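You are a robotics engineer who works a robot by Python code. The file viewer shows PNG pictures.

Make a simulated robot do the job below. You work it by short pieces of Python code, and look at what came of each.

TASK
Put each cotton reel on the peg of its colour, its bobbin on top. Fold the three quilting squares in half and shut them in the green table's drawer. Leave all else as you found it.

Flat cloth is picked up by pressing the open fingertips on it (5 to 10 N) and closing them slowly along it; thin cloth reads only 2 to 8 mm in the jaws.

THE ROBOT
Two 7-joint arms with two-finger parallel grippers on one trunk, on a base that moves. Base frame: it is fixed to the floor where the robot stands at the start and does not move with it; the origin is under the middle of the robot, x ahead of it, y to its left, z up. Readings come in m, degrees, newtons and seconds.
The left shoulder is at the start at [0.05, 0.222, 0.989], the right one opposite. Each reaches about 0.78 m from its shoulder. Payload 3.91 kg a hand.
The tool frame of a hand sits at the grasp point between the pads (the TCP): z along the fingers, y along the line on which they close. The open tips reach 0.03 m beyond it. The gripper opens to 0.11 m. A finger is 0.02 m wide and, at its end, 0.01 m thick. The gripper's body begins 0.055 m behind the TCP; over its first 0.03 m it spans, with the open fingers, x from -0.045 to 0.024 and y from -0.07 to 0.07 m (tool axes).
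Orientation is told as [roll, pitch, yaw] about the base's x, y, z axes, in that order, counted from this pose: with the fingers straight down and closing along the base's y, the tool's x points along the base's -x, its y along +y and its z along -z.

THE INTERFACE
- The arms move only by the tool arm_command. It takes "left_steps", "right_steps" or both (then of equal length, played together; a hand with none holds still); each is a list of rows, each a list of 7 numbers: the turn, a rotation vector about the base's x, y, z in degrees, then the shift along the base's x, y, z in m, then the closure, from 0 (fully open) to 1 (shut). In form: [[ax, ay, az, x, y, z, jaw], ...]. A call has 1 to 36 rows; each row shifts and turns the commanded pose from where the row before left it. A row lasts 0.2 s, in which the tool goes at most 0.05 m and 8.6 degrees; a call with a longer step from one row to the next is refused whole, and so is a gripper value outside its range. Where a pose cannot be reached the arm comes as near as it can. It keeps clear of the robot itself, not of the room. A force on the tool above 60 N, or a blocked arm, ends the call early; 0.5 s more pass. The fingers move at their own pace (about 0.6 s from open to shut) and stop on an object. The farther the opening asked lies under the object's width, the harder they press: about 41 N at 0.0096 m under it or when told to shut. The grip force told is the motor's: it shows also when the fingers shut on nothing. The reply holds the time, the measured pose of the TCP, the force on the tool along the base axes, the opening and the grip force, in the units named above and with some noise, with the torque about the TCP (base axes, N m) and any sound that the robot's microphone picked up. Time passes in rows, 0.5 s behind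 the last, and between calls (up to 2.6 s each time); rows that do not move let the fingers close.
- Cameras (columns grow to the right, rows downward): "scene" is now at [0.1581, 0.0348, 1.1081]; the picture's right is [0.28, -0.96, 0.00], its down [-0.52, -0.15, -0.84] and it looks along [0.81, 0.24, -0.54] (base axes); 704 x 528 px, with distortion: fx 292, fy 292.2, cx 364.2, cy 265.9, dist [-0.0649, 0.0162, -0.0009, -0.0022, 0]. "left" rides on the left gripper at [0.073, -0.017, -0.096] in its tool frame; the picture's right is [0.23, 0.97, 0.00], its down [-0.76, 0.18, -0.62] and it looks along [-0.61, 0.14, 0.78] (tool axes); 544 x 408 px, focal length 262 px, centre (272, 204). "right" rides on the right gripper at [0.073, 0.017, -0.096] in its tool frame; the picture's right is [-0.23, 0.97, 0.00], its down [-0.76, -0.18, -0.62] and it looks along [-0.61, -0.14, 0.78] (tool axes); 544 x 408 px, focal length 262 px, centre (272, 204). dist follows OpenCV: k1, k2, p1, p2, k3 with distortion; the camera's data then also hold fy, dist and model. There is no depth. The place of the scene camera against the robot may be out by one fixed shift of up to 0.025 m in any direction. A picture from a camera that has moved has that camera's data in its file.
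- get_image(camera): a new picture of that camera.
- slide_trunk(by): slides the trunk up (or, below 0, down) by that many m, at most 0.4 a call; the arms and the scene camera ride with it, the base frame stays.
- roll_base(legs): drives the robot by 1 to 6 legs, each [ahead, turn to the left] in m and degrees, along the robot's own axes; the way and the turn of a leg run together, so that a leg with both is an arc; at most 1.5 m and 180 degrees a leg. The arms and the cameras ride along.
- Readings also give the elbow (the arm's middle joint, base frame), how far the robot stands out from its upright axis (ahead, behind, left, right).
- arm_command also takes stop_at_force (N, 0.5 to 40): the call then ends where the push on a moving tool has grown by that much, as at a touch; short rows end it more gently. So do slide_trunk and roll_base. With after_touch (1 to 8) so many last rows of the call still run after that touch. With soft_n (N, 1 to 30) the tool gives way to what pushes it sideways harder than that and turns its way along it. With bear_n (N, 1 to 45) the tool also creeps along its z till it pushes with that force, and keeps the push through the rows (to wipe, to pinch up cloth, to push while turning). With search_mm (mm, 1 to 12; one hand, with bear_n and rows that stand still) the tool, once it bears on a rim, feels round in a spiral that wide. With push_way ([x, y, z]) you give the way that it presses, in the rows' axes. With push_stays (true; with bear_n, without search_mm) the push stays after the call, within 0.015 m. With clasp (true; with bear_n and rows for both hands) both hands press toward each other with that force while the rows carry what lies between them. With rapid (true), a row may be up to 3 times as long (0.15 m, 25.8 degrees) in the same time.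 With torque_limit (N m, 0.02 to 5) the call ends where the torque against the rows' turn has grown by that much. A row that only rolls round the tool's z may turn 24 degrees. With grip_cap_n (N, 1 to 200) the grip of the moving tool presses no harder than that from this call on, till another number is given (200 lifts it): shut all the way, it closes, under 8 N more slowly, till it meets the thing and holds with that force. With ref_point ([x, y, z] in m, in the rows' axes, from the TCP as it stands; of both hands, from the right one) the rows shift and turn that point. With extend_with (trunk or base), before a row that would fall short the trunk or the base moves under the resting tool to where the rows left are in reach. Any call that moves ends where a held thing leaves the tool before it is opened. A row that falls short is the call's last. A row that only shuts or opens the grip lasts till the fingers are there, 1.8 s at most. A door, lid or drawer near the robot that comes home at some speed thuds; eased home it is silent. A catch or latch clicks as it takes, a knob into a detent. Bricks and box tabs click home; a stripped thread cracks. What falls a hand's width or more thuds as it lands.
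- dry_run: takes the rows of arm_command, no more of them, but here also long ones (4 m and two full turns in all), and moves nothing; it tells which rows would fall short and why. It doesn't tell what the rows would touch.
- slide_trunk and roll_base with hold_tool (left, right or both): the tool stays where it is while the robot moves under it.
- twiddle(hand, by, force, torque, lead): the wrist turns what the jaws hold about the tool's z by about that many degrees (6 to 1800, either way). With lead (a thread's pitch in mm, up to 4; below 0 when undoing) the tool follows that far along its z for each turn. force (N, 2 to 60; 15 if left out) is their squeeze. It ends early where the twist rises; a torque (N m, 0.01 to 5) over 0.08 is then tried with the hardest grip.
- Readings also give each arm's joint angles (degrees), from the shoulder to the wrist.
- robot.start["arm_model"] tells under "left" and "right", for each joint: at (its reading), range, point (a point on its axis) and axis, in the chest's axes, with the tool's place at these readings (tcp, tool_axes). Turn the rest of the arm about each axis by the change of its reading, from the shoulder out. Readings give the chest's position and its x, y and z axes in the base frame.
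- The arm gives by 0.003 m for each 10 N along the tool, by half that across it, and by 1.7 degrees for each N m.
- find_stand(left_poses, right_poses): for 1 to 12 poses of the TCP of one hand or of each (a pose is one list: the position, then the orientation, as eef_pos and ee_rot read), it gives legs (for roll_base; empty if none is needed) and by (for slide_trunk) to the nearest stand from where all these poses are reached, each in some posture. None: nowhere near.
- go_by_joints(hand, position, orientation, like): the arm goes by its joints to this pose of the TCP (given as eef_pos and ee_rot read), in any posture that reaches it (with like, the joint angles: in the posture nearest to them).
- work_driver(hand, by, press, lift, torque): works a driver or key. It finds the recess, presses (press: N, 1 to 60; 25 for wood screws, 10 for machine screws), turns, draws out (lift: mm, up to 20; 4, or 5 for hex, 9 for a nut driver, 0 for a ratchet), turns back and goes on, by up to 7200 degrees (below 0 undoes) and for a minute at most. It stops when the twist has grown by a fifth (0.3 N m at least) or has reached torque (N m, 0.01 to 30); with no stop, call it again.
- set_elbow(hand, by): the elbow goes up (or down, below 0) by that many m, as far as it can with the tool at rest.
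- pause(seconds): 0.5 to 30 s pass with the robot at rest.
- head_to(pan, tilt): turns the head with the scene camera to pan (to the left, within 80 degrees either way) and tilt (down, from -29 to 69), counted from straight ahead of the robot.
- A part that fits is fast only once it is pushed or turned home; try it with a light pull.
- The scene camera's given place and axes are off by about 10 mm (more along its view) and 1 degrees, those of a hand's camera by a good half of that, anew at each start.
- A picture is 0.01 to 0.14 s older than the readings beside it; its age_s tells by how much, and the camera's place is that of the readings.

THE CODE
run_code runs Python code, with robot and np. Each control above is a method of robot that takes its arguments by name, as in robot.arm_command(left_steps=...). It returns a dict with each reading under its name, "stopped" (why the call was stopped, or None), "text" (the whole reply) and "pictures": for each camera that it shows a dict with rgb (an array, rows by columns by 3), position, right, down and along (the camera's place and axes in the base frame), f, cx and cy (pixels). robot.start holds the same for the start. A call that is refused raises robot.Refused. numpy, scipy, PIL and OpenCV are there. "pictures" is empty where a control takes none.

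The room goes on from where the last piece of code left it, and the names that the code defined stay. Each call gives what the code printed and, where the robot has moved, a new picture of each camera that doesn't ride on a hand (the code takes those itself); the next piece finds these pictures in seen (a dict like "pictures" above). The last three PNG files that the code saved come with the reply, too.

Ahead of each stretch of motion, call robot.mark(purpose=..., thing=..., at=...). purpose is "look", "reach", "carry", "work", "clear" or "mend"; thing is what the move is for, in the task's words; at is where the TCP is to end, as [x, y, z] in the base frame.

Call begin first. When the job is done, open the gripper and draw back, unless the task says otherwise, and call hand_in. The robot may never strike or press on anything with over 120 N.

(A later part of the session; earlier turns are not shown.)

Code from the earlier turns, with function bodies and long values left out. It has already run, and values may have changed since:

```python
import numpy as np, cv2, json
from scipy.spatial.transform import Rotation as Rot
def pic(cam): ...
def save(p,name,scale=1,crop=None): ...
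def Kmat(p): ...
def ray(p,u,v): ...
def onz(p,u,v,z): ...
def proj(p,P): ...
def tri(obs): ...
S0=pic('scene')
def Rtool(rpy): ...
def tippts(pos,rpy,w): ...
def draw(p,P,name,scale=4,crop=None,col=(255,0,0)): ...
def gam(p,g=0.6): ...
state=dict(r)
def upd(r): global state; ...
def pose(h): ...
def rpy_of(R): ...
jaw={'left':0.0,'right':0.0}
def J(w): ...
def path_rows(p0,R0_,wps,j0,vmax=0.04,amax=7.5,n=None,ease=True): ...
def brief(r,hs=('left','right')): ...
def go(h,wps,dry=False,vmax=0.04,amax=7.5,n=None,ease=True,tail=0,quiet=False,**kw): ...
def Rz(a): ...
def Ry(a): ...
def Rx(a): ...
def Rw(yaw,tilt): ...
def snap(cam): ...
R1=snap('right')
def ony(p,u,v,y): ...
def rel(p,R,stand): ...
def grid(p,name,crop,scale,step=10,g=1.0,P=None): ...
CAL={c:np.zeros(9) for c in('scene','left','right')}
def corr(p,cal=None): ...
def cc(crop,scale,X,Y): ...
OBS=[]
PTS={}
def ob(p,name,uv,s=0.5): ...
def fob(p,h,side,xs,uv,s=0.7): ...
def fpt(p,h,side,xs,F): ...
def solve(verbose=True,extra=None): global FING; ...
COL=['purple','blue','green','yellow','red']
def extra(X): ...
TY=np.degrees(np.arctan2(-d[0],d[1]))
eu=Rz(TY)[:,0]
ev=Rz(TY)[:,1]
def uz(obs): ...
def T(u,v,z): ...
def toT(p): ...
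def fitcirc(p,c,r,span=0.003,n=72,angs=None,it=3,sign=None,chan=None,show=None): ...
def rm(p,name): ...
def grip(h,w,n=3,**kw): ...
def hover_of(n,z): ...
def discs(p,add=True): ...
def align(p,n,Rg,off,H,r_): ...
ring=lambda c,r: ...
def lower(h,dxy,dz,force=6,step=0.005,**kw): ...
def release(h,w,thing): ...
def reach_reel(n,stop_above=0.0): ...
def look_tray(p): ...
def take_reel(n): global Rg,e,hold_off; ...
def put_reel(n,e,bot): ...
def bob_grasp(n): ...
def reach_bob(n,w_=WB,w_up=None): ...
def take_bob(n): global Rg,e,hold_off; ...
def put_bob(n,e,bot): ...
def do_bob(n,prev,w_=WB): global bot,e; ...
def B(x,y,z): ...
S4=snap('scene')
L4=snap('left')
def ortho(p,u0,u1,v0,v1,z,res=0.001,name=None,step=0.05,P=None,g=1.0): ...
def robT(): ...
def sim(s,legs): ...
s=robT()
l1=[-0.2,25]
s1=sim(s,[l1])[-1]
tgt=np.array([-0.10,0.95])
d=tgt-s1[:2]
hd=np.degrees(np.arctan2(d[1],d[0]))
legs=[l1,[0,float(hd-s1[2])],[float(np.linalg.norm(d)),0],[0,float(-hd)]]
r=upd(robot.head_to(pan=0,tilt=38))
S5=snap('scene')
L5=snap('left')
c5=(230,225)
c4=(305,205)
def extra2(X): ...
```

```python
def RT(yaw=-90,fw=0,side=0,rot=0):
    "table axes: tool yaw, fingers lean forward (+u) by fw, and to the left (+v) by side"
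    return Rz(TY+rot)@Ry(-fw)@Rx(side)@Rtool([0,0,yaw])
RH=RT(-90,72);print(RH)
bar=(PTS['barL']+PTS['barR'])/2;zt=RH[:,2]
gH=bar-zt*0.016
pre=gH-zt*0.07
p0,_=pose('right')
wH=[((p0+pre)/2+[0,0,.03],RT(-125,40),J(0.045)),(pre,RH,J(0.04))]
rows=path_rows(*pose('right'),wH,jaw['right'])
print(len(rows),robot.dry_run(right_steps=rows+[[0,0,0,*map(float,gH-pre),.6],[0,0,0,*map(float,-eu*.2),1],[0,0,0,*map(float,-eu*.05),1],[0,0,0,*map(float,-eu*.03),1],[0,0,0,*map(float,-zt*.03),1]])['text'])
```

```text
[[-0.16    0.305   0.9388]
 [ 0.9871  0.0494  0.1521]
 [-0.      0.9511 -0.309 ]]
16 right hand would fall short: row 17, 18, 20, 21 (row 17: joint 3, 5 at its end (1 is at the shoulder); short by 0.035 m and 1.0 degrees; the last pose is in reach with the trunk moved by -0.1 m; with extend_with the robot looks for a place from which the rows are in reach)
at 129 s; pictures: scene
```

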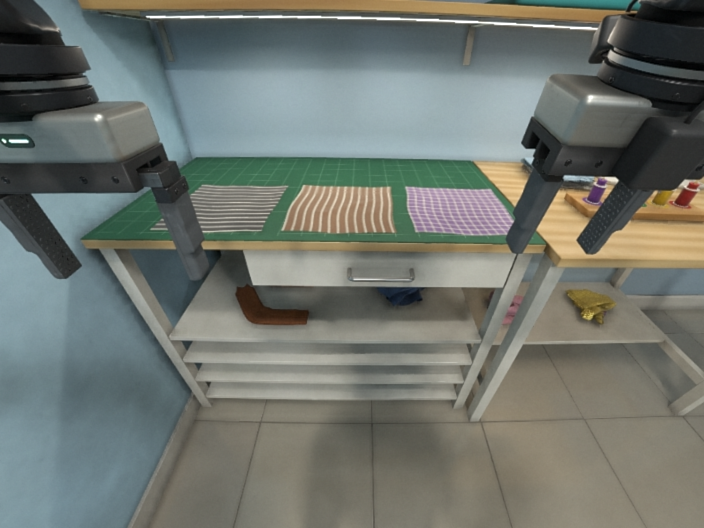

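```python
AM=robot.start['arm_model']
def fk(h,q,full=False):
    m=AM[h];R=np.eye(3);t=np.zeros(3);pts=[];axs=[]
    for i in range(7):
        a=np.array(m['axis'][i]);a=a/np.linalg.norm(a);p=np.array(m['point'][i])
        pts.append(R@p+t);axs.append(R@a)
        Ri=Rot.from_rotvec(a*np.radians(q[i]-m['at'][i])).as_matrix()
        t=t+R@(p-Ri@p);R=R@Ri
    P=R@np.array(m['tcp'])+t;RR=R@np.array(m['tool_axes']).T
    return (P,RR,np.array(pts),np.array(axs)) if full else (P,RR)
def chest(stand=None,dz=0):
    if stand is None: return np.array(state['chest position'])+[0,0,dz],np.array(state['chest axes']).T
    return T(stand[0],stand[1],0.9882+dz),Rz(TY+stand[2])
def ik(h,P,R,q0,ch=None,it=60,lim=True):
    c,Rc=ch if ch else chest();P=Rc.T@(P-c);R=Rc.T@R;q=np.array(q0,float);rg=np.array(AM[h]['range'])
    for k in range(it):
        p,Rr,pts,axs=fk(h,q,True)
        e=np.r_[P-p,0.25*Rot.from_matrix(R@Rr.T).as_rotvec()]
        if np.linalg.norm(e)<2e-4: break
        Jm=np.vstack([np.cross(axs,p-pts).T,0.25*axs.T])
        if lim:
            dq=Jm.T@np.linalg.solve(Jm@Jm.T+1e-4*np.eye(6),e)
            blk=((q<=rg[:,0]+3)&(dq<0))|((q>=rg[:,1]-3)&(dq>0));Jm[:,blk]=0
        dq=Jm.T@np.linalg.solve(Jm@Jm.T+1e-4*np.eye(6),e);s=min(1,.3/max(np.abs(dq).max(),1e-9))
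        q+=np.degrees(dq*s)
        if lim: q=np.clip(q,rg[:,0]+3,rg[:,1]-3)
    return q,np.linalg.norm(e),toT(c+Rc@pts[3])
def track(h,poses,q0,ch=None,show=True,nsub=8):
    q=np.array(q0,float);c,Rc=ch if ch else chest();p,R=fk(h,q);p=c+Rc@p;R=Rc@R;worst=0
    for P,RR in poses:
        rv=Rot.from_matrix(RR@R.T).as_rotvec();w=0
        for f in np.linspace(0,1,nsub+1)[1:]:
            q,e,el=ik(h,p+(P-p)*f,Rot.from_rotvec(rv*f).as_matrix()@R,q,ch,it=25);w=max(w,e)
        p,R=P,RR;worst=max(worst,w)
        if show: print('  ',toT(P).round(3),q.round(0),'err %.4f'%w,'elbow',el.round(2))
    return q,worst
c,Rc=chest();p,R=fk('right',state['right_joint angles']);print(c+Rc@p,state['right_eef_pos'])
for yaw,fw,rot in[(-90,72,0),(-90,60,0),(-90,50,0),(90,60,0),(-90,60,15)]:
    R_=RT(yaw,fw,0,rot);g=bar-R_[:,2]*.016
    print(yaw,fw,rot);track('right',[(g-R_[:,2]*.07,R_),(g,R_),(g-eu*.14,R_),(g-eu*.28,R_)],state['right_joint angles'])
for yaw,fw,rot in[(-90,72,0),(-90,60,0)]:
    R_=RT(yaw,fw,0,rot);g=bar-R_[:,2]*.016
    print('left',yaw,fw,rot);track('left',[(g-R_[:,2]*.07,R_),(g,R_),(g-eu*.14,R_),(g-eu*.28,R_)],state['left_joint angles'])
```

```text
[0.1152 0.8076 0.9709] [0.1152, 0.8074, 0.9705]
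-90 72 0
   [0.43  0.908 0.704] [  96.   -2. -144.   94. -161.   75.   52.] err 0.0131 elbow [0.23 0.75 1.  ]
   [0.496 0.908 0.683] [  90.   -3. -144.   74. -161.   62.   47.] err 0.0165 elbow [0.23 0.76 0.97]
   [0.356 0.908 0.683] [  93.   -4. -144.  104. -161.   89.   57.] err 0.0190 elbow [0.23 0.76 0.99]
   [0.216 0.908 0.683] [  86.   -9. -144.  122. -161.  112.   64.] err 0.0189 elbow [0.22 0.79 0.95]
-90 60 0
   [0.437 0.908 0.721] [  93.   12. -127.   96. -160.   68.   31.] err 0.0000 elbow [0.23 0.68 0.99]
   [0.497 0.908 0.686] [  86.    8. -128.   76. -160.   56.   28.] err 0.0002 elbow [0.23 0.7  0.96]
   [0.357 0.908 0.686] [  94.    5. -138.  108. -161.   79.   48.] err 0.0001 elbow [0.23 0.71 0.99]
   [0.217 0.908 0.686] [  86.   -2. -139.  126. -160.  107.   58.] err 0.0000 elbow [0.23 0.75 0.95]
-90 50 0
   [0.445 0.908 0.733] [  93.   16. -119.   94. -146.   63.   16.] err 0.0000 elbow [0.22 0.67 0.99]
   [0.499 0.908 0.688] [  86.   10. -121.   74. -146.   52.   11.] err 0.0002 elbow [0.23 0.69 0.96]
   [0.359 0.908 0.688] [  87.   16. -123.  108. -156.   75.   28.] err 0.0000 elbow [0.22 0.66 0.96]
   [0.219 0.908 0.688] [  80.   11. -126.  129. -161.  102.   42.] err 0.0000 elbow [0.22 0.69 0.93]
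90 60 0
   [0.437 0.908 0.721] [  68.   23.  -87.   94. -161.   72.  169.] err 0.0454 elbow [0.2  0.63 0.88]
   [0.497 0.908 0.686] [  68.   16.  -91.   74. -161.   58.  169.] err 0.0448 elbow [0.2  0.67 0.88]
   [0.357 0.908 0.686] [  62.   26.  -86.  107. -161.   80.  169.] err 0.0761 elbow [0.18 0.61 0.86]
   [0.217 0.908 0.686] [  53.   29.  -83.  131. -161.   99.  169.] err 0.1161 elbow [0.15 0.6  0.83]
-90 60 15
   [0.439 0.888 0.721] [  97.   22. -128.   99. -161.   54.   20.] err 0.0454 elbow [0.22 0.67 1.06]
   [0.498 0.904 0.686] [  91.   13. -130.   78. -161.   42.   21.] err 0.0425 elbow [0.23 0.71 1.02]
   [0.358 0.904 0.686] [ 102.    3. -144.  110. -161.   66.   47.] err 0.1142 elbow [0.23 0.72 1.04]
   [0.218 0.904 0.686] [  96.   -7. -144.  131. -161.   96.   60.] err 0.0327 elbow [0.23 0.78 1.  ]
left -90 72 0
   [0.43  0.908 0.704] [  90.  -11. -139.   81.   21.  -75.   46.] err 0.0001 elbow [0.22 1.1  0.97]
   [0.496 0.908 0.683] [  83.  -14. -141.   59.   20.  -60.   42.] err 0.0002 elbow [0.21 1.09 0.94]
   [0.356 0.908 0.683] [  87.  -13. -140.   92.   20.  -88.   51.] err 0.0000 elbow [0.22 1.09 0.96]
   [0.216 0.908 0.683] [  81.  -20. -139.  108.   23. -112.   58.] err 0.0047 elbow [0.2  1.06 0.93]
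left -90 60 0
   [0.437 0.908 0.721] [  93.   -5. -129.   83.   30.  -67.   32.] err 0.0001 elbow [0.22 1.13 0.99]
   [0.497 0.908 0.686] [  85.   -9. -131.   61.   30.  -54.   26.] err 0.0002 elbow [0.22 1.11 0.95]
   [0.357 0.908 0.686] [  89.   -7. -131.   95.   26.  -80.   41.] err 0.0000 elbow [0.22 1.12 0.97]
   [0.217 0.908 0.686] [  83.  -14. -131.  113.   27. -105.   52.] err 0.0000 elbow [0.21 1.09 0.94]
at 129 s; pictures: none, as the robot has not moved
```

```python
RH=RT(-90,62);zt=RH[:,2]
bar=T(0.5113,0.915,0.6778)
gH=bar-zt*0.017;pre=gH-zt*0.06
p0,_=pose('left')
wH=[((p0+pre)/2+[0,0,.02],RT(-50,30),J(0.07)),(pre,RH,J(0.04))]
rows=path_rows(*pose('left'),wH,jaw['left'])
d=robot.dry_run(left_steps=rows+[[0,0,0,*map(float,gH-pre),.6],[0,0,0,*map(float,-eu*.2),1],[0,0,0,*map(float,-eu*.05),1],[0,0,0,*map(float,-eu*.03),1]]);print(len(rows),d['text'])
if 'every row' in d['text']:
    robot.mark(purpose="reach",thing="green table's drawer handle",at=[float(x) for x in gH])
    go('left',wH,tail=1)
    L6=snap('left')
    grid(corr(L6),'a.png',(0,0,544,408),2,step=50,P=[PTS[k] for k in('postL','postR','barL','barR')]+[bar])
```

```text
16 every row is in reach
t 132.8 stopped None
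left [0.2907, 0.9739, 0.7143] [62.1, -0.1, -80.8] F [-0.1, 4.4, 0.8] w 0.039 0.1 q [88.2, -2.6, -126.4, 81.3, 23.7, -68.5, 30.7] el [0.039, 1.165, 0.972]
  > left joints allow a turn about the tool's z of: [220.0, -210.0]
at 133 s; pictures: scene, a.png
```

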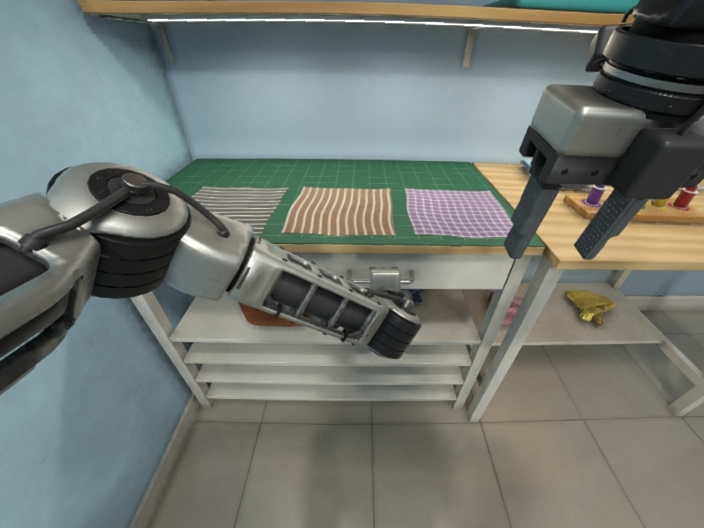

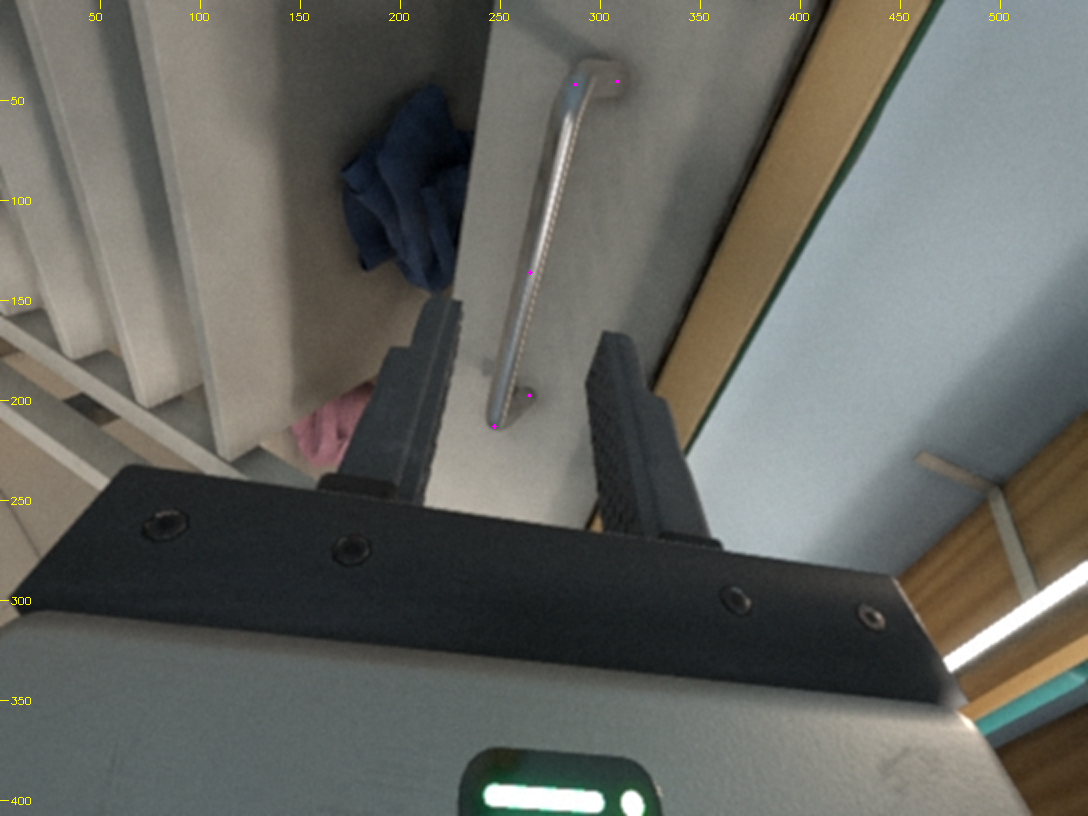

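```python
go('left',[(gH,RH,None)],vmax=.025)
grip('left',0.0)
robot.mark(purpose="work",thing="green table's drawer",at=[float(x) for x in gH-eu*.25])
r=upd(robot.arm_command(left_steps=[[0,0,0,*map(float,-eu*.005),1.0]]*4,stop_at_force=25));brief(r,('left',));print(toT(pose('left')[0]),toT(gH))
if r['stopped'] is None:
    p0,_=pose('left');r=go('left',[(p0-eu*.2,None,None)],vmax=.022,soft_n=8);print(toT(pose('left')[0]))
L7=snap('left');S6=snap('scene');save(L7,'a.png',2);save(snap('right'),'b.png',2)
```

```text
t 134.0 stopped None
left [0.3439, 0.9827, 0.6848] [62.1, -0.1, -80.7] F [-0.1, 3.4, 1.0] w 0.039 0.1 q [80.4, -5.2, -124.2, 62.0, 21.3, -57.2, 24.2] el [0.035, 1.15, 0.932]
  > left joints allow a turn about the tool's z of: [210.0, -220.0]
t 134.6 stopped None
left [0.3437, 0.9823, 0.6858] [62.0, 0.0, -80.8] F [0.3, 3.2, 1.2] w 0.0096 40.9 q [80.6, -5.2, -124.2, 62.2, 21.4, -57.3, 24.0] el [0.035, 1.1499, 0.933]
  > left joints allow a turn about the tool's z of: [210.0, -220.0]
t 135.8 stopped None
left [0.3254, 0.9794, 0.6859] [62.1, 0.0, -80.9] F [2.8, 3.0, 1.1] w 0.0096 41.2 q [81.1, -3.8, -124.0, 68.0, 20.1, -61.3, 25.8] el [0.035, 1.158, 0.936]
  > left joints allow a turn about the tool's z of: [210.0, -210.0]
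[0.4779 0.9147 0.6859] [0.4963 0.915  0.6858]
t 138.5 stopped None
left [0.1281, 0.9476, 0.6859] [62.4, 0.0, -81.0] F [4.3, 3.3, 2.4] w 0.0096 41.2 q [76.2, -1.9, -124.2, 106.7, 12.3, -99.7, 37.0] el [0.029, 1.167, 0.911]
  > left joints allow a turn about the tool's z of: [230.0, -200.0]
[0.278  0.9149 0.6859]
at 138 s; pictures: scene, a.png, b.png
```

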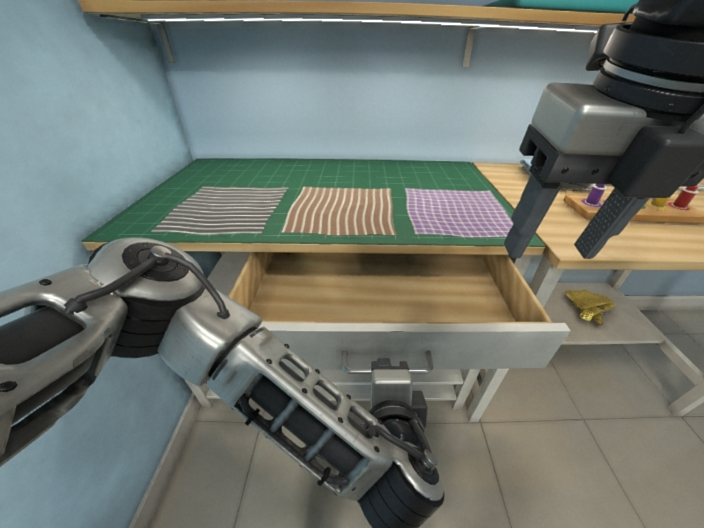

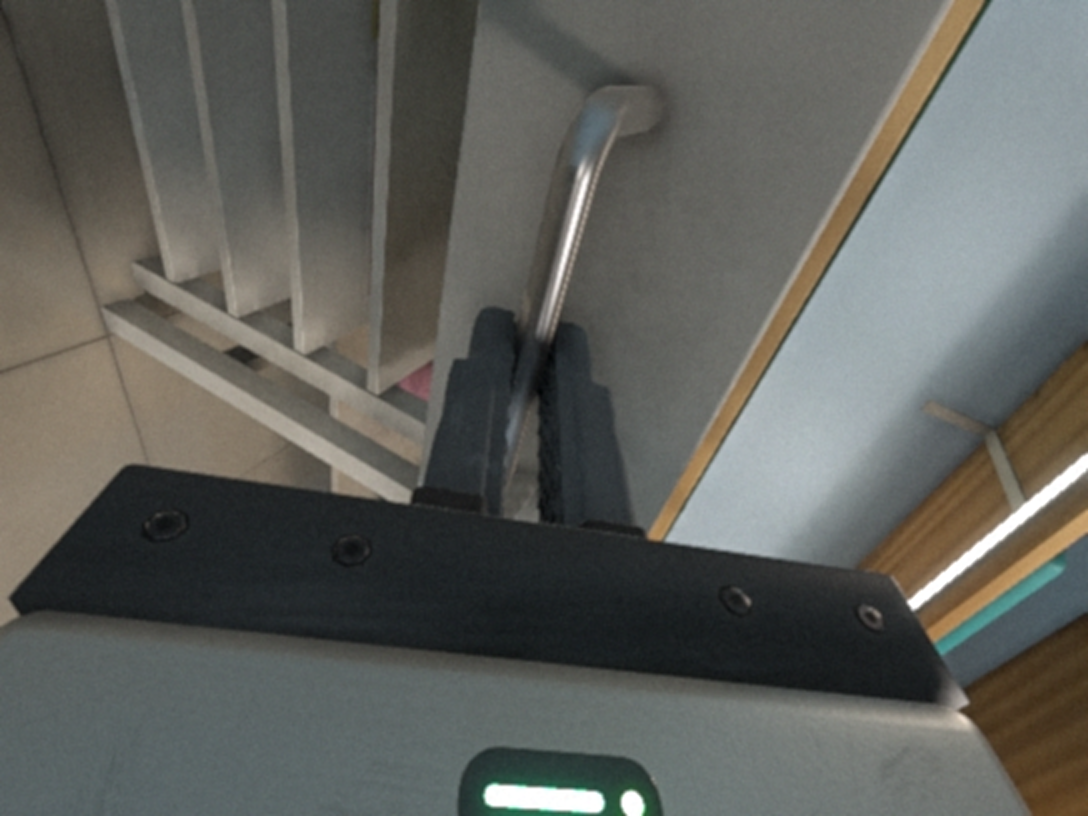

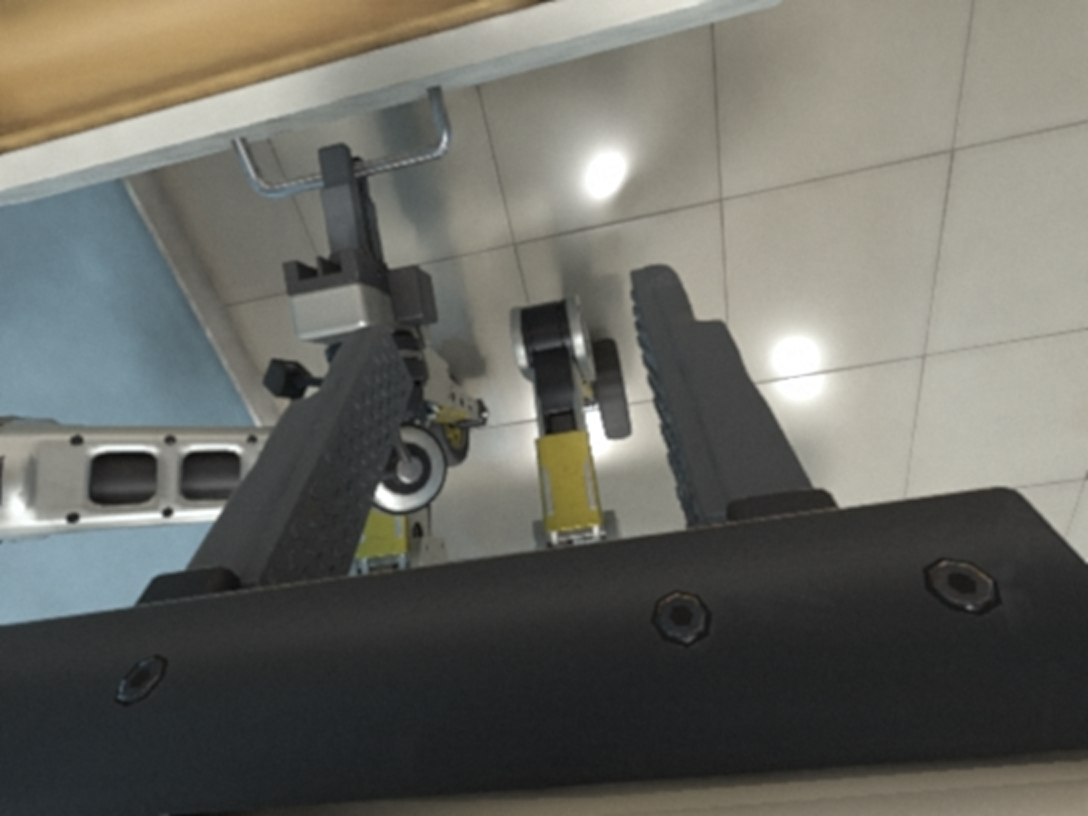

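```python
R10=snap('right')
grid(S6,'a.png',(215,235,400,345),6,step=10);grid(S6,'b.png',(460,235,590,380),6,step=10)
print(state['chest position'],state['chest axes'],S6['position'],S5['position'])
q=corr(S6)
print(proj(q,[PTS['beigeNR'],PTS['beigeNL'],PTS['gtNL']]))
```

```text
[-0.2694, 0.9172, 0.9923] [[0.9858, 0.1678, 0.0001], [-0.1678, 0.9858, 0.0], [-0.0001, 0.0, 1.0]] [-0.1138  0.9436  1.1004] [-0.1137  0.9436  1.0955]
[[395.5011 235.2253]
 [281.265  232.77  ]
 [ 82.3177 240.599 ]]
at 138 s; pictures: a.png, b.png
```

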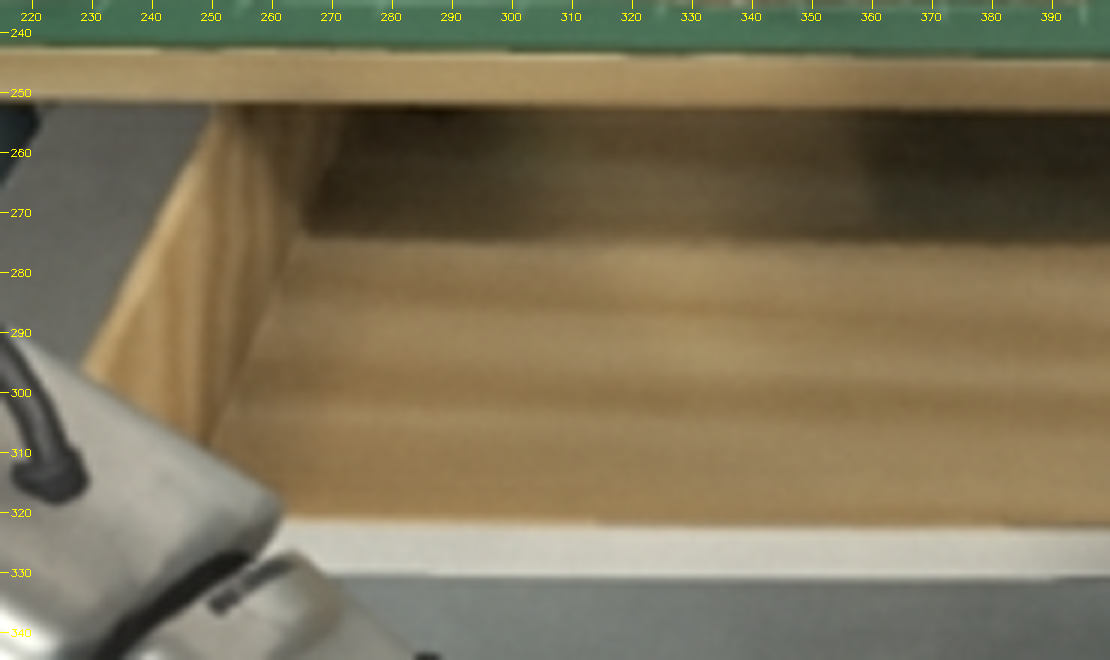

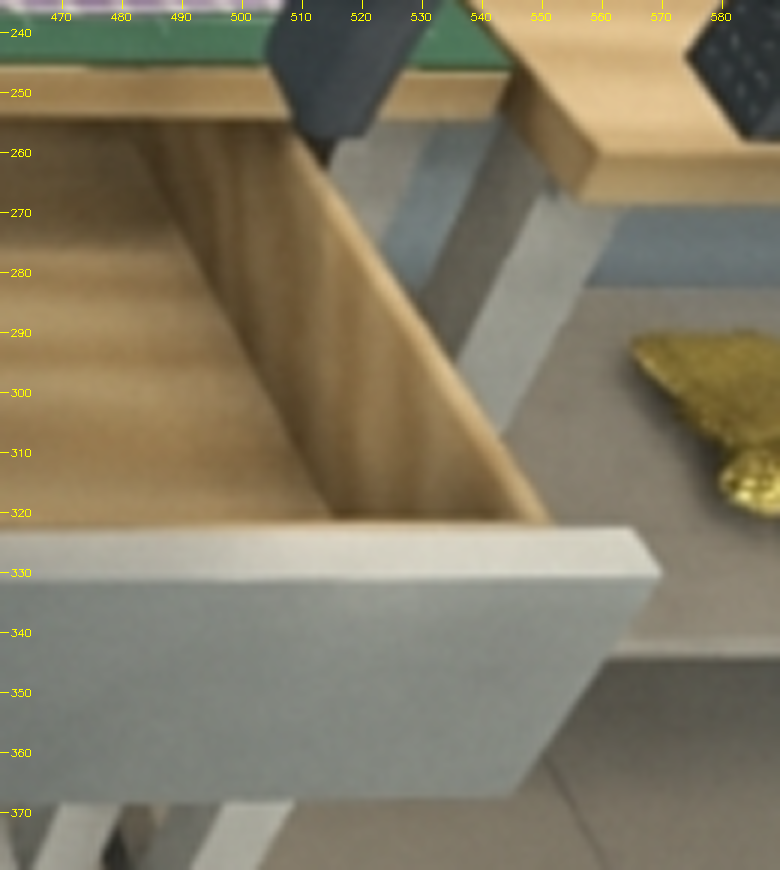

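```python
def onu(p,x,y,u):
    o,w=ray(corr(p),x,y);return toT(o+w*(u-o@eu)/(w@eu))
def onv(p,x,y,v):
    o,w=ray(corr(p),x,y);return toT(o+w*(v-o@ev)/(w@ev))
def onZ(p,x,y,z): return toT(onz(corr(p),x,y,z))
a=onu(S6,570,330,0.3285);print('panel top front right',a,'bottom',onu(S6,545,367,.3285));zt_=a[2]
print('panel inner',onZ(S6,565,322.5,zt_),onZ(S6,350,322,zt_))
print('tri corner',toT(tri([(corr(S6),570,330),(corr(R10),392,0)])[0]))
for z in (zt_-.004,zt_-.012):
    r1=onZ(S6,546,321,z);r2=onZ(S6,508,260,z);l1=onZ(S6,232,295,z);l2=onZ(S6,251,256,z)
    print(z,r1,r2,l1,l2)
    print(' floor',onv(S6,515,321,r1[1]),onv(S6,490,275,r1[1]),onv(S6,250,308,l1[1]),onv(S6,265,274,l1[1]))
print('table edge top',onZ(S6,350,244.5,.7605),'under',onu(S6,350,252.5,.534))
def inrobot(p):
    q=corr(p);s=p['state'];c=np.array(s['chest position']);c[2]=0;Rc=np.array(s['chest axes']).T
    q['position']=Rc.T@(q['position']-c)
    for k in('right','down','along'): q[k]=Rc.T@q[k]
    return q
a,b=inrobot(R1),inrobot(R10);print(a['position'],b['position'])
for nm,u1,u2 in [('R yellow low L',(269,185),(269,219)),('R yellow low R',(292,181),(293,215)),('R yellow top L',(277,228),(274,266)),('R yellow top R',(299,225),(301,262)),('L yellow top',(210,239),(204,277)),('knee',(271,117),(272,151))]:
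    print(nm,tri([(a,*u1),(b,*u2)]))
```

```text
panel top front right [0.3285 0.6095 0.7334] bottom [0.3285 0.6081 0.6288]
panel inner [0.3447 0.6091 0.7334] [0.3465 0.969  0.7334]
tri corner [0.312  0.6412 0.7579]
0.7294488832175844 [0.3519 0.6376 0.7294] [0.5255 0.6349 0.7294] [0.41   1.1822 0.7294] [0.5295 1.1835 0.7294]
 floor [0.4196 0.6376 0.6539] [0.5682 0.6376 0.6526] [0.4574 1.1822 0.6476] [0.5755 1.1822 0.6429]
0.7214488832175844 [0.359  0.6306 0.7214] [0.5365 0.6278 0.7214] [0.4184 1.1872 0.7214] [0.5405 1.1886 0.7214]
 floor [0.4282 0.6306 0.6442] [0.5801 0.6306 0.6429] [0.4669 1.1872 0.6378] [0.5876 1.1872 0.633 ]
table edge top [0.5304 0.9744 0.7605] under [0.534  0.9748 0.738 ]
[ 0.4541 -0.1836  1.0885] [ 0.4087 -0.1968  1.0684]
R yellow low L (array([ 0.0702, -0.0869,  0.5084]), [0.0005564854094426194, 0.0005564854094425682])
R yellow low R (array([ 0.0821, -0.1503,  0.5283]), [0.00042726953417919207, 0.00042726953417918486])
R yellow top L (array([ 0.0373, -0.0987,  0.6455]), [0.0011214406714953077, 0.0011214406714953103])
R yellow top R (array([-0.0024, -0.15  ,  0.6028]), [0.0021073962204830126, 0.0021073962204829853])
L yellow top (array([-0.0535,  0.1221,  0.5475]), [0.00029246194121074556, 0.0002924619412108512])
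knee (array([ 0.2131, -0.124 ,  0.4115]), [0.0009559652928547342, 0.0009559652928548092])
at 138 s; pictures: none, as the robot has not moved
```

```python
def test(stand,vc,vd,yawR=-90,sideL=0,sideR=0,um=0.695,half=0.1,qL=None,qR=None):
    ch=chest(stand);out=[]
    for h,sg,yaw,sd,q0 in(('left',1,-90,sideL,qL),('right',-1,yawR,sideR,qR)):
        R=RT(yaw,0,sd);R1_=RT(yaw);print(h)
        q,w=track(h,[(T(um-.1,vc+sg*half,.87),R),(T(um,vc+sg*half,.79),R),(T(um-.04,vc+sg*half,.93),R),(T(.51,vd+sg*half,.90),R1_),(T(.51,vd+sg*half,.78),R1_),(T(.36,vd+sg*half,.685),R1_)],q0 or state[h+'_joint angles'],ch);out.append(list(q))
    return out
qa=test((.15,.93,-8),.7125,.775)
print('--beige');qb=test((.15,.93,-8),1.003,1.04,qL=qa[0],qR=qa[1])
print('--grey');qc=test((.15,1.05,12),1.29,1.04,qL=qb[0],qR=qb[1])
```

```text
left
   [0.595 0.812 0.87 ] [  93.    1.  -80.   72.   90. -101.  -11.] err 0.0001 elbow [0.52 1.09 1.01]
   [0.695 0.812 0.79 ] [ 87. -10. -85.  35.  84. -91. -37.] err 0.0001 elbow [0.51 1.03 0.98]
   [0.655 0.812 0.93 ] [ 101.   -7.  -78.   46.   90. -105.  -28.] err 0.0000 elbow [0.51 1.05 1.05]
   [0.51  0.875 0.9  ] [  94.   14.  -75.  102.   97. -105.    8.] err 0.0000 elbow [0.53 1.15 1.01]
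   [0.51  0.875 0.78 ] [ 82.  15. -85. 105.  83. -94.   7.] err 0.0000 elbow [0.53 1.16 0.95]
   [0.36  0.875 0.685] [  69.    7. -100.  122.   66.  -91.   34.] err 0.0000 elbow [0.51 1.12 0.88]
right
   [0.595 0.612 0.87 ] [ 98.  48. -89.  90. -84.  98. -55.] err 0.0000 elbow [0.35 0.47 1.02]
   [0.695 0.612 0.79 ] [ 90.  30. -92.  57. -89.  89. -71.] err 0.0000 elbow [0.42 0.54 0.99]
   [0.655 0.612 0.93 ] [104.  35. -88.  66. -84. 104. -66.] err 0.0000 elbow [0.39 0.52 1.05]
   [0.51  0.675 0.9  ] [103.  52. -85. 113. -77. 100. -35.] err 0.0000 elbow [0.33 0.46 1.03]
   [0.51  0.675 0.78 ] [ 90.  53. -93. 116. -92.  87. -35.] err 0.0000 elbow [0.33 0.45 0.99]
   [0.36  0.675 0.685] [  75.   68. -106.  141. -117.   76.  -21.] err 0.0077 elbow [0.25 0.42 0.95]
--beige
left
   [0.595 1.103 0.87 ] [  93.   54.  -80.  109.   96. -101.  -27.] err 0.0000 elbow [0.45 1.35 1.  ]
   [0.695 1.103 0.79 ] [ 85.  43. -85.  83.  86. -92. -43.] err 0.0000 elbow [0.48 1.3  0.97]
   [0.655 1.103 0.93 ] [  99.   45.  -78.   89.   96. -108.  -37.] err 0.0000 elbow [0.48 1.31 1.03]
   [0.51 1.14 0.9 ] [  97.   68.  -75.  127.  105. -105.  -21.] err 0.0000 elbow [0.39 1.39 1.01]
   [0.51 1.14 0.78] [ 82.  71. -85. 131.  86. -89. -22.] err 0.0000 elbow [0.38 1.4  0.97]
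   [0.36  1.14  0.685] [ 48.  73. -85. 141.  61. -79. -12.] err 0.0521 elbow [0.35 1.41 0.92]
right
   [0.595 0.903 0.87 ] [ 97.   6. -86.  79. -84.  96. -24.] err 0.0001 elbow [0.46 0.65 1.03]
   [0.695 0.903 0.79 ] [ 89.  -9. -91.  41. -90.  89. -49.] err 0.0000 elbow [0.47 0.73 0.98]
   [0.655 0.903 0.93 ] [103.  -4. -84.  53. -83. 102. -40.] err 0.0000 elbow [0.46 0.7  1.06]
   [0.51 0.94 0.9 ] [101.   4. -82.  94. -79.  98.  -7.] err 0.0000 elbow [0.46 0.66 1.05]
   [0.51 0.94 0.78] [ 89.   5. -93.  98. -91.  87.  -5.] err 0.0000 elbow [0.46 0.66 0.98]
   [0.36  0.94  0.685] [  79.    2. -107.  121. -109.   81.   24.] err 0.0000 elbow [0.46 0.67 0.92]
--grey
left
   [0.595 1.39  0.87 ] [  86.   42.  -69.   84.   85. -107.  -61.] err 0.0000 elbow [0.34 1.51 0.98]
   [0.695 1.39  0.79 ] [ 83.  22. -75.  47.  77. -95. -79.] err 0.0000 elbow [0.41 1.43 0.96]
   [0.655 1.39  0.93 ] [  95.   28.  -70.   58.   82. -111.  -72.] err 0.0000 elbow [0.39 1.45 1.02]
   [0.51 1.14 0.9 ] [  89.   15.  -70.  103.   94. -110.  -14.] err 0.0001 elbow [0.43 1.4  0.99]
   [0.51 1.14 0.78] [ 77.  18. -80. 106.  80. -99. -16.] err 0.0000 elbow [0.41 1.41 0.93]
   [0.36  1.14  0.685] [ 63.  24. -95. 132.  61. -95.   7.] err 0.0000 elbow [0.38 1.43 0.86]
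right
   [0.595 1.19  0.87 ] [ 98.   3. -87.  72. -84.  96.  -9.] err 0.0000 elbow [0.53 0.91 1.03]
   [0.695 1.19  0.79 ] [ 90.  -7. -92.  37. -89.  89. -34.] err 0.0001 elbow [0.52 0.96 0.99]
   [0.655 1.19  0.93 ] [103.  -4. -85.  47. -83. 102. -25.] err 0.0000 elbow [0.52 0.94 1.06]
   [0.51 0.94 0.9 ] [100.  53. -79. 126. -73. 102.  -3.] err 0.0000 elbow [0.48 0.66 1.03]
   [0.51 0.94 0.78] [ 86.  55. -90. 130. -94.  89.  -3.] err 0.0000 elbow [0.47 0.65 0.98]
   [0.36  0.94  0.685] [  70.   43. -108.  141. -119.   84.   24.] err 0.0381 elbow [0.49 0.7  0.9 ]
at 138 s; pictures: none, as the robot has not moved
```

```python
def test(stand,vc,vd,dz,yawR=-90,sideL=0,sideR=0,um=0.695,half=0.1,qL=None,qR=None):
    ch=chest(stand,dz);out=[]
    for h,sg,yaw,sd,q0 in(('left',1,-90,sideL,qL),('right',-1,yawR,sideR,qR)):
        R=RT(yaw,0,sd);R1_=RT(yaw);print(h)
        q,w=track(h,[(T(um,vc+sg*half,.84),R),(T(um,vc+sg*half,.79),R),(T(um-.02,vc+sg*half,.93),R),(T(.51,vd+sg*half,.90),R1_),(T(.51,vd+sg*half,.78),R1_),(T(.36,vd+sg*half,.685),R1_)],q0 or state[h+'_joint angles'],ch);out.append(list(q))
    return out
dz=.07
qa=test((.14,.93,-8),.7125,.775,dz)
print('--beige');qb=test((.14,.93,-8),1.003,1.04,dz,qL=qa[0],qR=qa[1])
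print('--grey');qc=test((.14,1.07,9),1.29,1.04,dz,qL=qb[0],qR=qb[1])
print('baseboard foot',onZ(S5,150,527,0),onZ(S5,197,408,0),'baseboard top',onZ(S5,127,527,0.09),onZ(S5,190,398,0.09))
print('room corner',onu(S5,190,140,1.085),onu(S5,170,80,1.085))
```

```text
left
   [0.695 0.812 0.84 ] [ 87. -14. -90.  27.  88. -88. -41.] err 0.0002 elbow [0.49 1.02 1.04]
   [0.695 0.812 0.79 ] [ 82. -17. -92.  20.  87. -83. -45.] err 0.0002 elbow [0.48 1.   1.02]
   [0.675 0.812 0.93 ] [ 96.  -9. -86.  39.  91. -96. -34.] err 0.0000 elbow [0.5  1.04 1.09]
   [0.51  0.875 0.9  ] [ 92.  16. -86. 103.  93. -94.   6.] err 0.0001 elbow [0.52 1.16 1.07]
   [0.51  0.875 0.78 ] [ 80.  15. -96. 101.  79. -83.   5.] err 0.0000 elbow [0.51 1.16 1.01]
   [0.36  0.875 0.685] [  67.    7. -110.  114.   59.  -80.   31.] err 0.0000 elbow [0.49 1.13 0.93]
right
   [0.695 0.612 0.84 ] [ 89.  27. -94.  52. -88.  86. -73.] err 0.0001 elbow [0.41 0.55 1.05]
   [0.695 0.612 0.79 ] [ 84.  26. -95.  49. -89.  81. -74.] err 0.0001 elbow [0.42 0.56 1.03]
   [0.675 0.612 0.93 ] [ 98.  31. -92.  60. -85.  95. -69.] err 0.0000 elbow [0.4  0.53 1.09]
   [0.51  0.675 0.9  ] [ 97.  52. -92. 114. -85.  91. -36.] err 0.0000 elbow [0.32 0.46 1.08]
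   [0.51  0.675 0.78 ] [  84.   51. -100.  111.  -99.   78.  -36.] err 0.0000 elbow [0.33 0.46 1.03]
   [0.36  0.675 0.685] [  68.   62. -113.  132. -128.   68.  -18.] err 0.0000 elbow [0.26 0.43 0.99]
--beige
left
   [0.695 1.103 0.84 ] [ 91.  42. -98.  79.  92. -84. -45.] err 0.0001 elbow [0.48 1.29 1.06]
   [0.695 1.103 0.79 ] [ 86.  41. -99.  77.  90. -78. -45.] err 0.0000 elbow [0.48 1.29 1.04]
   [0.675 1.103 0.93 ] [101.  44. -94.  84.  97. -94. -42.] err 0.0000 elbow [0.47 1.3  1.1 ]
   [0.51 1.14 0.9 ] [101.  70. -95. 128.  96. -92. -23.] err 0.0000 elbow [0.38 1.4  1.08]
   [0.51 1.14 0.78] [  87.   68. -105.  126.   78.  -76.  -22.] err 0.0000 elbow [0.39 1.39 1.04]
   [0.36  1.14  0.685] [  65.   70. -120.  141.   40.  -67.    2.] err 0.0027 elbow [0.36 1.4  1.  ]
right
   [0.695 0.903 0.84 ] [ 87. -12. -91.  33. -91.  87. -53.] err 0.0002 elbow [0.45 0.75 1.04]
   [0.695 0.903 0.79 ] [ 82. -14. -93.  28. -93.  83. -55.] err 0.0001 elbow [0.45 0.76 1.02]
   [0.675 0.903 0.93 ] [ 96.  -7. -87.  44. -87.  96. -46.] err 0.0000 elbow [0.45 0.72 1.09]
   [0.51 0.94 0.9 ] [ 93.   5. -87.  95. -87.  93.  -7.] err 0.0000 elbow [0.45 0.66 1.07]
   [0.51 0.94 0.78] [ 82.   4. -98.  93. -99.  82.  -8.] err 0.0000 elbow [0.45 0.66 1.01]
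   [0.36  0.94  0.685] [  70.    2. -113.  112. -118.   77.   19.] err 0.0000 elbow [0.43 0.67 0.95]
--grey
left
   [0.695 1.39  0.84 ] [ 91.  25. -99.  49.  96. -84. -75.] err 0.0001 elbow [0.41 1.45 1.06]
   [0.695 1.39  0.79 ] [  86.   23. -100.   47.   95.  -79.  -76.] err 0.0001 elbow [0.42 1.44 1.03]
   [0.675 1.39  0.93 ] [100.  29. -97.  58.  99. -93. -71.] err 0.0000 elbow [0.4  1.47 1.1 ]
   [0.51 1.14 0.9 ] [101.  18. -96. 105. 100. -85. -14.] err 0.0001 elbow [0.42 1.41 1.11]
   [0.51 1.14 0.78] [  89.   16. -106.  102.   86.  -74.  -12.] err 0.0000 elbow [0.43 1.41 1.05]
   [0.36  1.14  0.685] [  77.   15. -120.  122.   60.  -70.   17.] err 0.0000 elbow [0.42 1.4  0.98]
right
   [0.695 1.19  0.84 ] [ 88. -12. -93.  29. -89.  87. -40.] err 0.0002 elbow [0.5  0.98 1.05]
   [0.695 1.19  0.79 ] [ 82. -14. -94.  24. -91.  82. -42.] err 0.0001 elbow [0.49 0.99 1.02]
   [0.675 1.19  0.93 ] [ 97.  -7. -89.  41. -86.  95. -33.] err 0.0000 elbow [0.5  0.96 1.09]
   [0.51 0.94 0.9 ] [ 94.  55. -88. 127. -85.  93.  -9.] err 0.0001 elbow [0.45 0.66 1.07]
   [0.51 0.94 0.78] [  80.   54.  -98.  124. -104.   80.   -9.] err 0.0000 elbow [0.45 0.66 1.02]
   [0.36  0.94  0.685] [  60.   50. -113.  139. -138.   78.   17.] err 0.0000 elbow [0.43 0.67 0.95]
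baseboard foot [0.2013 1.5452 0.    ] [0.5517 1.5593 0.    ] baseboard top [0.1866 1.5562 0.09  ] [0.5438 1.5497 0.09  ]
room corner [1.085  1.5482 0.8176] [1.085  1.5531 0.9993]
at 138 s; pictures: none, as the robot has not moved
```

```python
def go2(wl,wr,dry=False,vmax=0.04,amax=7.5,n=None,tail=0,ease=True,check=True,**kw):
    a=path_rows(*pose('left'),wl,jaw['left'],vmax,amax,None,ease);b=path_rows(*pose('right'),wr,jaw['right'],vmax,amax,None,ease)
    n=n or max(len(a),len(b))
    a=path_rows(*pose('left'),wl,jaw['left'],vmax,amax,n,ease);b=path_rows(*pose('right'),wr,jaw['right'],vmax,amax,n,ease)
    a+=[[0]*6+[a[-1][6]]]*tail;b+=[[0]*6+[b[-1][6]]]*tail
    if dry or check:
        d=robot.dry_run(left_steps=a,right_steps=b)
        if dry or 'every row' not in d['text']:
            print(n,d['text'])
            if not dry: raise Exception('reach')
            return d
    r=upd(robot.arm_command(left_steps=a,right_steps=b,**kw));jaw['left']=a[-1][6];jaw['right']=b[-1][6];brief(r);showT();return r
def showT():
    for h in('left','right'): print('  T',h,toT(pose(h)[0]),'elbow',toT(np.array(state[h+'_elbow'])).round(3))
p0,_=pose('left');r=go('left',[(p0-eu*.027,None,None)],vmax=.02,soft_n=8)
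pOpen=pose('left')[0];OPEN=toT(gH)[0]-toT(pOpen)[0];print('open by',OPEN)
release('left',0.04,"green table's drawer handle")
p0,R0l=pose('left');WP=0.045
RR=RT(-90,0,0,12)
wl=[(p0-R0l[:,2]*.03,None,None),(T(.235,.93,.79),RT(-90,35),None),(T(.30,.96,.83),RR,J(WP))]
wr=[(T(.29,.74,.83),RR,J(WP))]
robot.mark(purpose="reach",thing="purple quilting square",at=[float(x) for x in T(.695,.8125,.79)])
go2(wl,wr)
```

```text
t 139.3 stopped None
left [0.101, 0.9433, 0.6859] [62.4, 0.0, -80.9] F [3.3, 2.9, 3.1] w 0.0096 41.1 q [74.2, -3.2, -124.6, 109.8, 11.6, -104.9, 38.2] el [0.026, 1.16, 0.901]
  > left joints allow a turn about the tool's z of: [230.0, -190.0]
open by 0.24568403883946777
t 139.8 stopped None
left [0.1002, 0.943, 0.6854] [61.8, 0.0, -81.0] F [1.5, 2.3, 0.3] w 0.0397 0.0 q [74.2, -3.0, -124.3, 110.0, 12.0, -104.6, 38.0] el [0.026, 1.16, 0.901]
  > left joints allow a turn about the tool's z of: [230.0, -190.0]
t 143.6 stopped None
left [0.1426, 0.9955, 0.8306] [0.4, 0.4, -68.8] F [0.5, 0.2, -1.5] w 0.0454 0.0 q [84.6, 15.0, -78.4, 94.3, 85.2, -100.9, -0.2] el [0.02, 1.251, 0.97]
right [0.1676, 0.777, 0.8306] [0.0, 0.0, -68.8] F [2.3, -3.2, -1.1] w 0.0454 0.2 q [94.5, 53.3, -90.1, 112.6, -86.1, 92.2, -42.2] el [0.046, 0.516, 1.008]
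  > left joints allow a turn about the tool's z of: [170.0, -170.0]
  > right joints allow a turn about the tool's z of: [210.0, -130.0]
  T left [0.3    0.9599 0.8306] elbow [0.22  1.232 0.97 ]
  T right [0.2897 0.7402 0.8306] elbow [0.128 0.502 1.008]
at 144 s; pictures: scene
```

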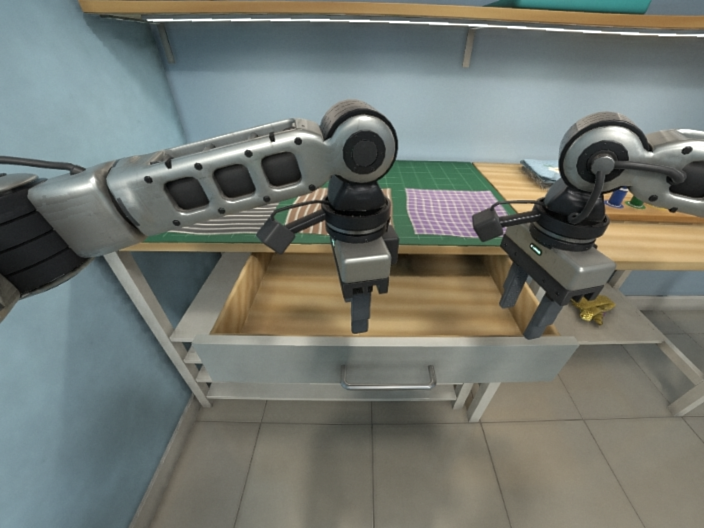

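```python
r=upd(robot.slide_trunk(by=0.07));print(r['chest position'],r['stopped'])
s=robT();legs=[[0.268,-12.5]];print(s,sim(s,legs))
r=upd(robot.roll_base(legs=legs));brief(r);showT();print(robT(),r['stands out'])
r=upd(robot.head_to(pan=-4,tilt=50))
S7=snap('scene');L8=snap('left');R8b=snap('right')
save(L8,'a.png',2);save(R8b,'b.png',2)
```

```text
[-0.2691, 0.9171, 1.0644] None
[-0.1189  0.9483  0.4546] [(np.float64(0.147), np.float64(0.921), np.float64(-12.0))]
t 152.4 stopped None
left [0.4131, 0.9185, 0.9001] [0.3, 0.4, -81.6] F [0.5, 1.6, -0.4] w 0.0454 0.1 q [84.2, 15.1, -78.3, 94.4, 84.8, -101.0, -0.2] el [0.35, 1.194, 1.039]
right [0.3889, 0.6994, 0.9001] [0.0, 0.0, -81.6] F [-0.4, -2.6, 0.1] w 0.0454 0.1 q [94.9, 53.3, -90.9, 112.6, -86.1, 91.7, -42.1] el [0.212, 0.471, 1.081]
  > the trunk leant on something, up to 4 N
  T left [0.5547 0.8406 0.9001] elbow [0.537 1.123 1.039]
  T right [0.4958 0.6282 0.9001] elbow [0.285 0.431 1.081]
[  0.1433   0.9214 -12.3241] [0.48, 0.29, 0.34, 0.51]
at 154 s; pictures: scene, a.png, b.png
```

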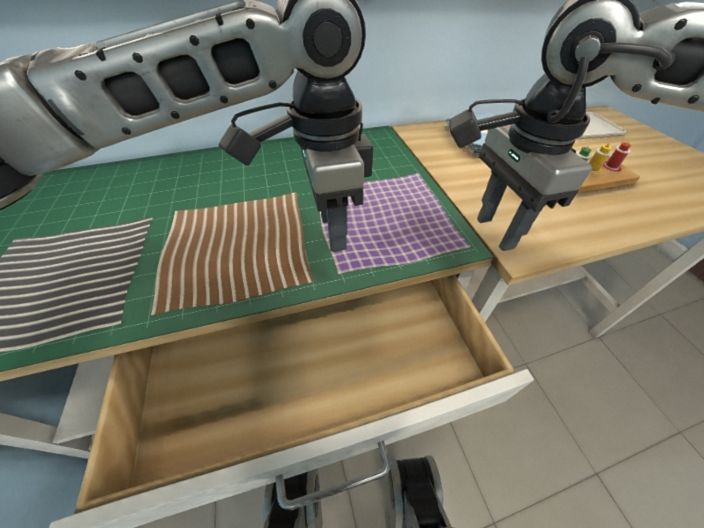

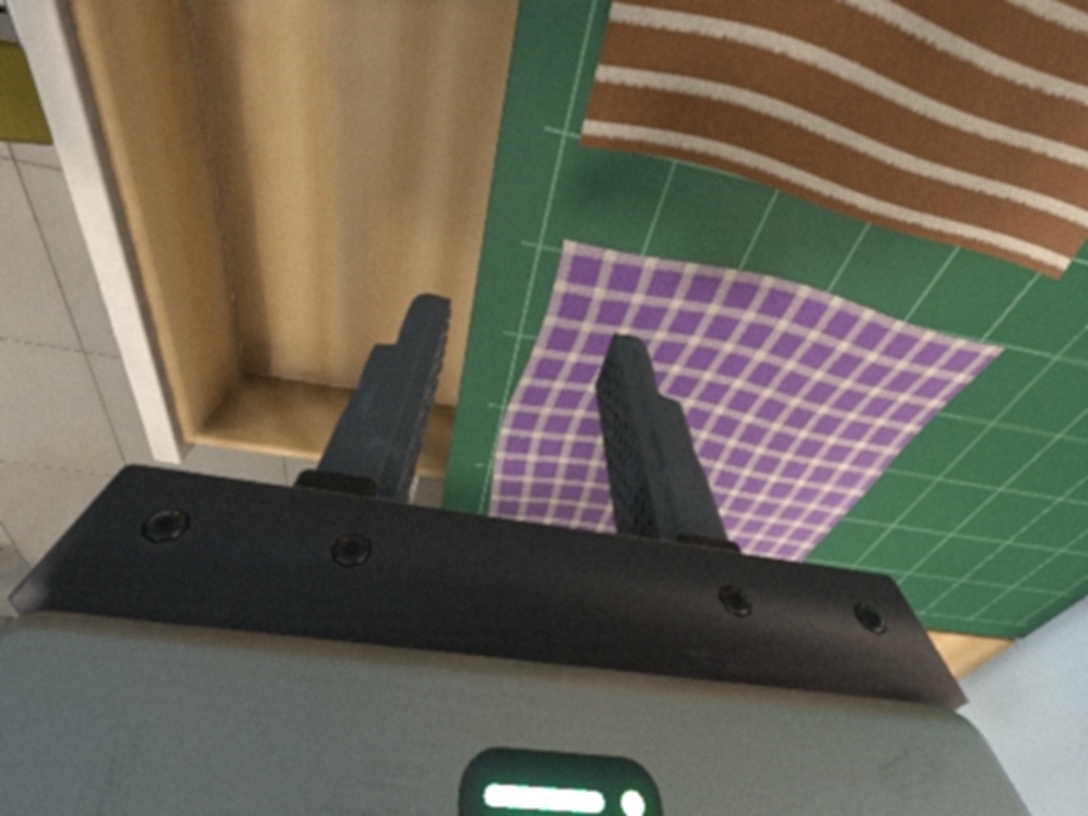

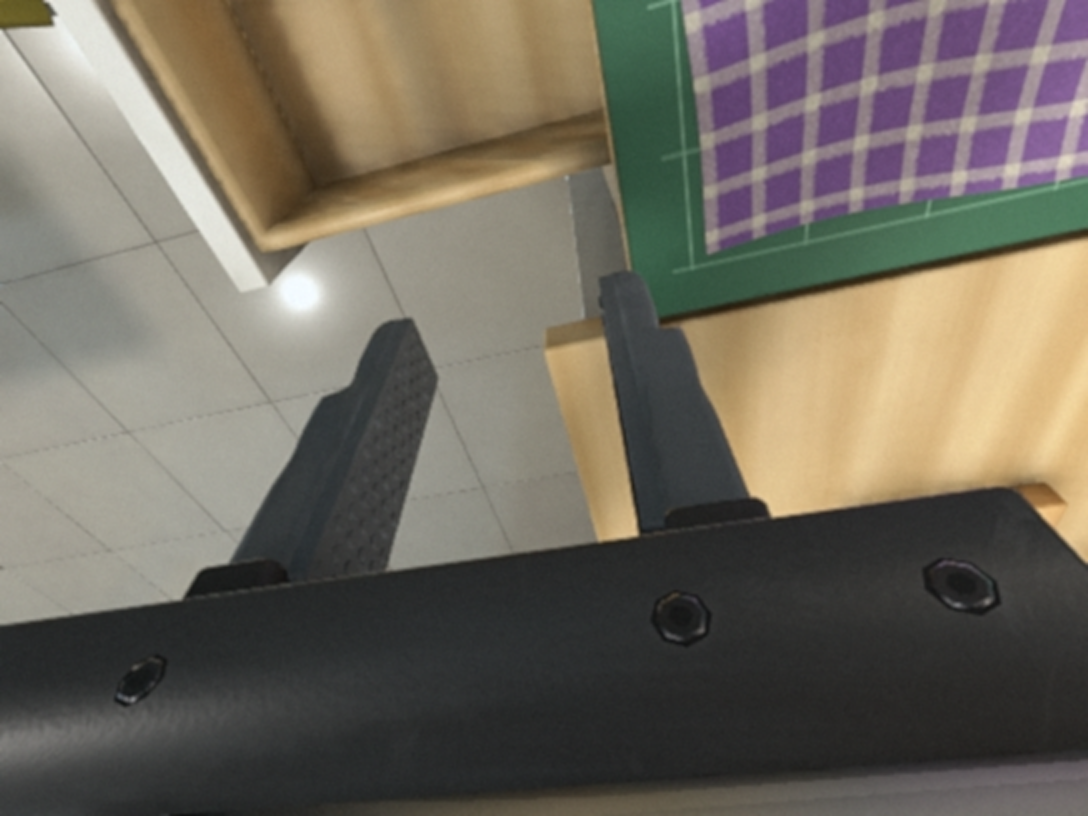

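```python
print('panel front right top', onZ(S7,533.5,379,.7334), onZ(R8b,120,146,.7334), onZ(L8,76,230,.7334))
X,res=tri([(corr(S7),533.5,379),(corr(R8b),120,146),(corr(L8),76,230)]);print(toT(X),res)
X,res=tri([(corr(R8b),158,94.5),(corr(L8),122,187.5)]);print('floor corner',toT(X),res)
X,res=tri([(corr(R8b),131,122),(corr(L8),96,219)]);print('wall top corner',toT(X),res)
print('handle',onZ(S7,285,506,.678),onZ(S7,387,472,.678),onZ(S7,279,476,.678),onZ(S7,381,442,.678))
ortho(S7,0.22,0.9,0.5,1.5,0.761,name='a.png');ortho(L8,0.5,0.9,0.5,1.0,0.761,name='b.png');ortho(R8b,0.5,0.9,0.5,1.0,0.761,name='c.png')
```

```text
panel front right top [0.3328 0.6106 0.7334] [0.3322 0.6084 0.7334] [0.3289 0.6089 0.7334]
[0.3319 0.6101 0.7344] [0.0012671291356438998, 0.0017109643948966151, 0.001929662126368961]
floor corner [0.3585 0.6317 0.6507] [1.6430259353128377e-05, 1.6430259353105622e-05]
wall top corner [0.3532 0.6267 0.724 ] [0.0005843047036580278, 0.0005843047036580446]
handle [0.2975 0.9773 0.678 ] [0.2951 0.8428 0.678 ] [0.3316 0.9804 0.678 ] [0.3316 0.8389 0.678 ]
at 154 s; pictures: a.png, b.png, c.png
```

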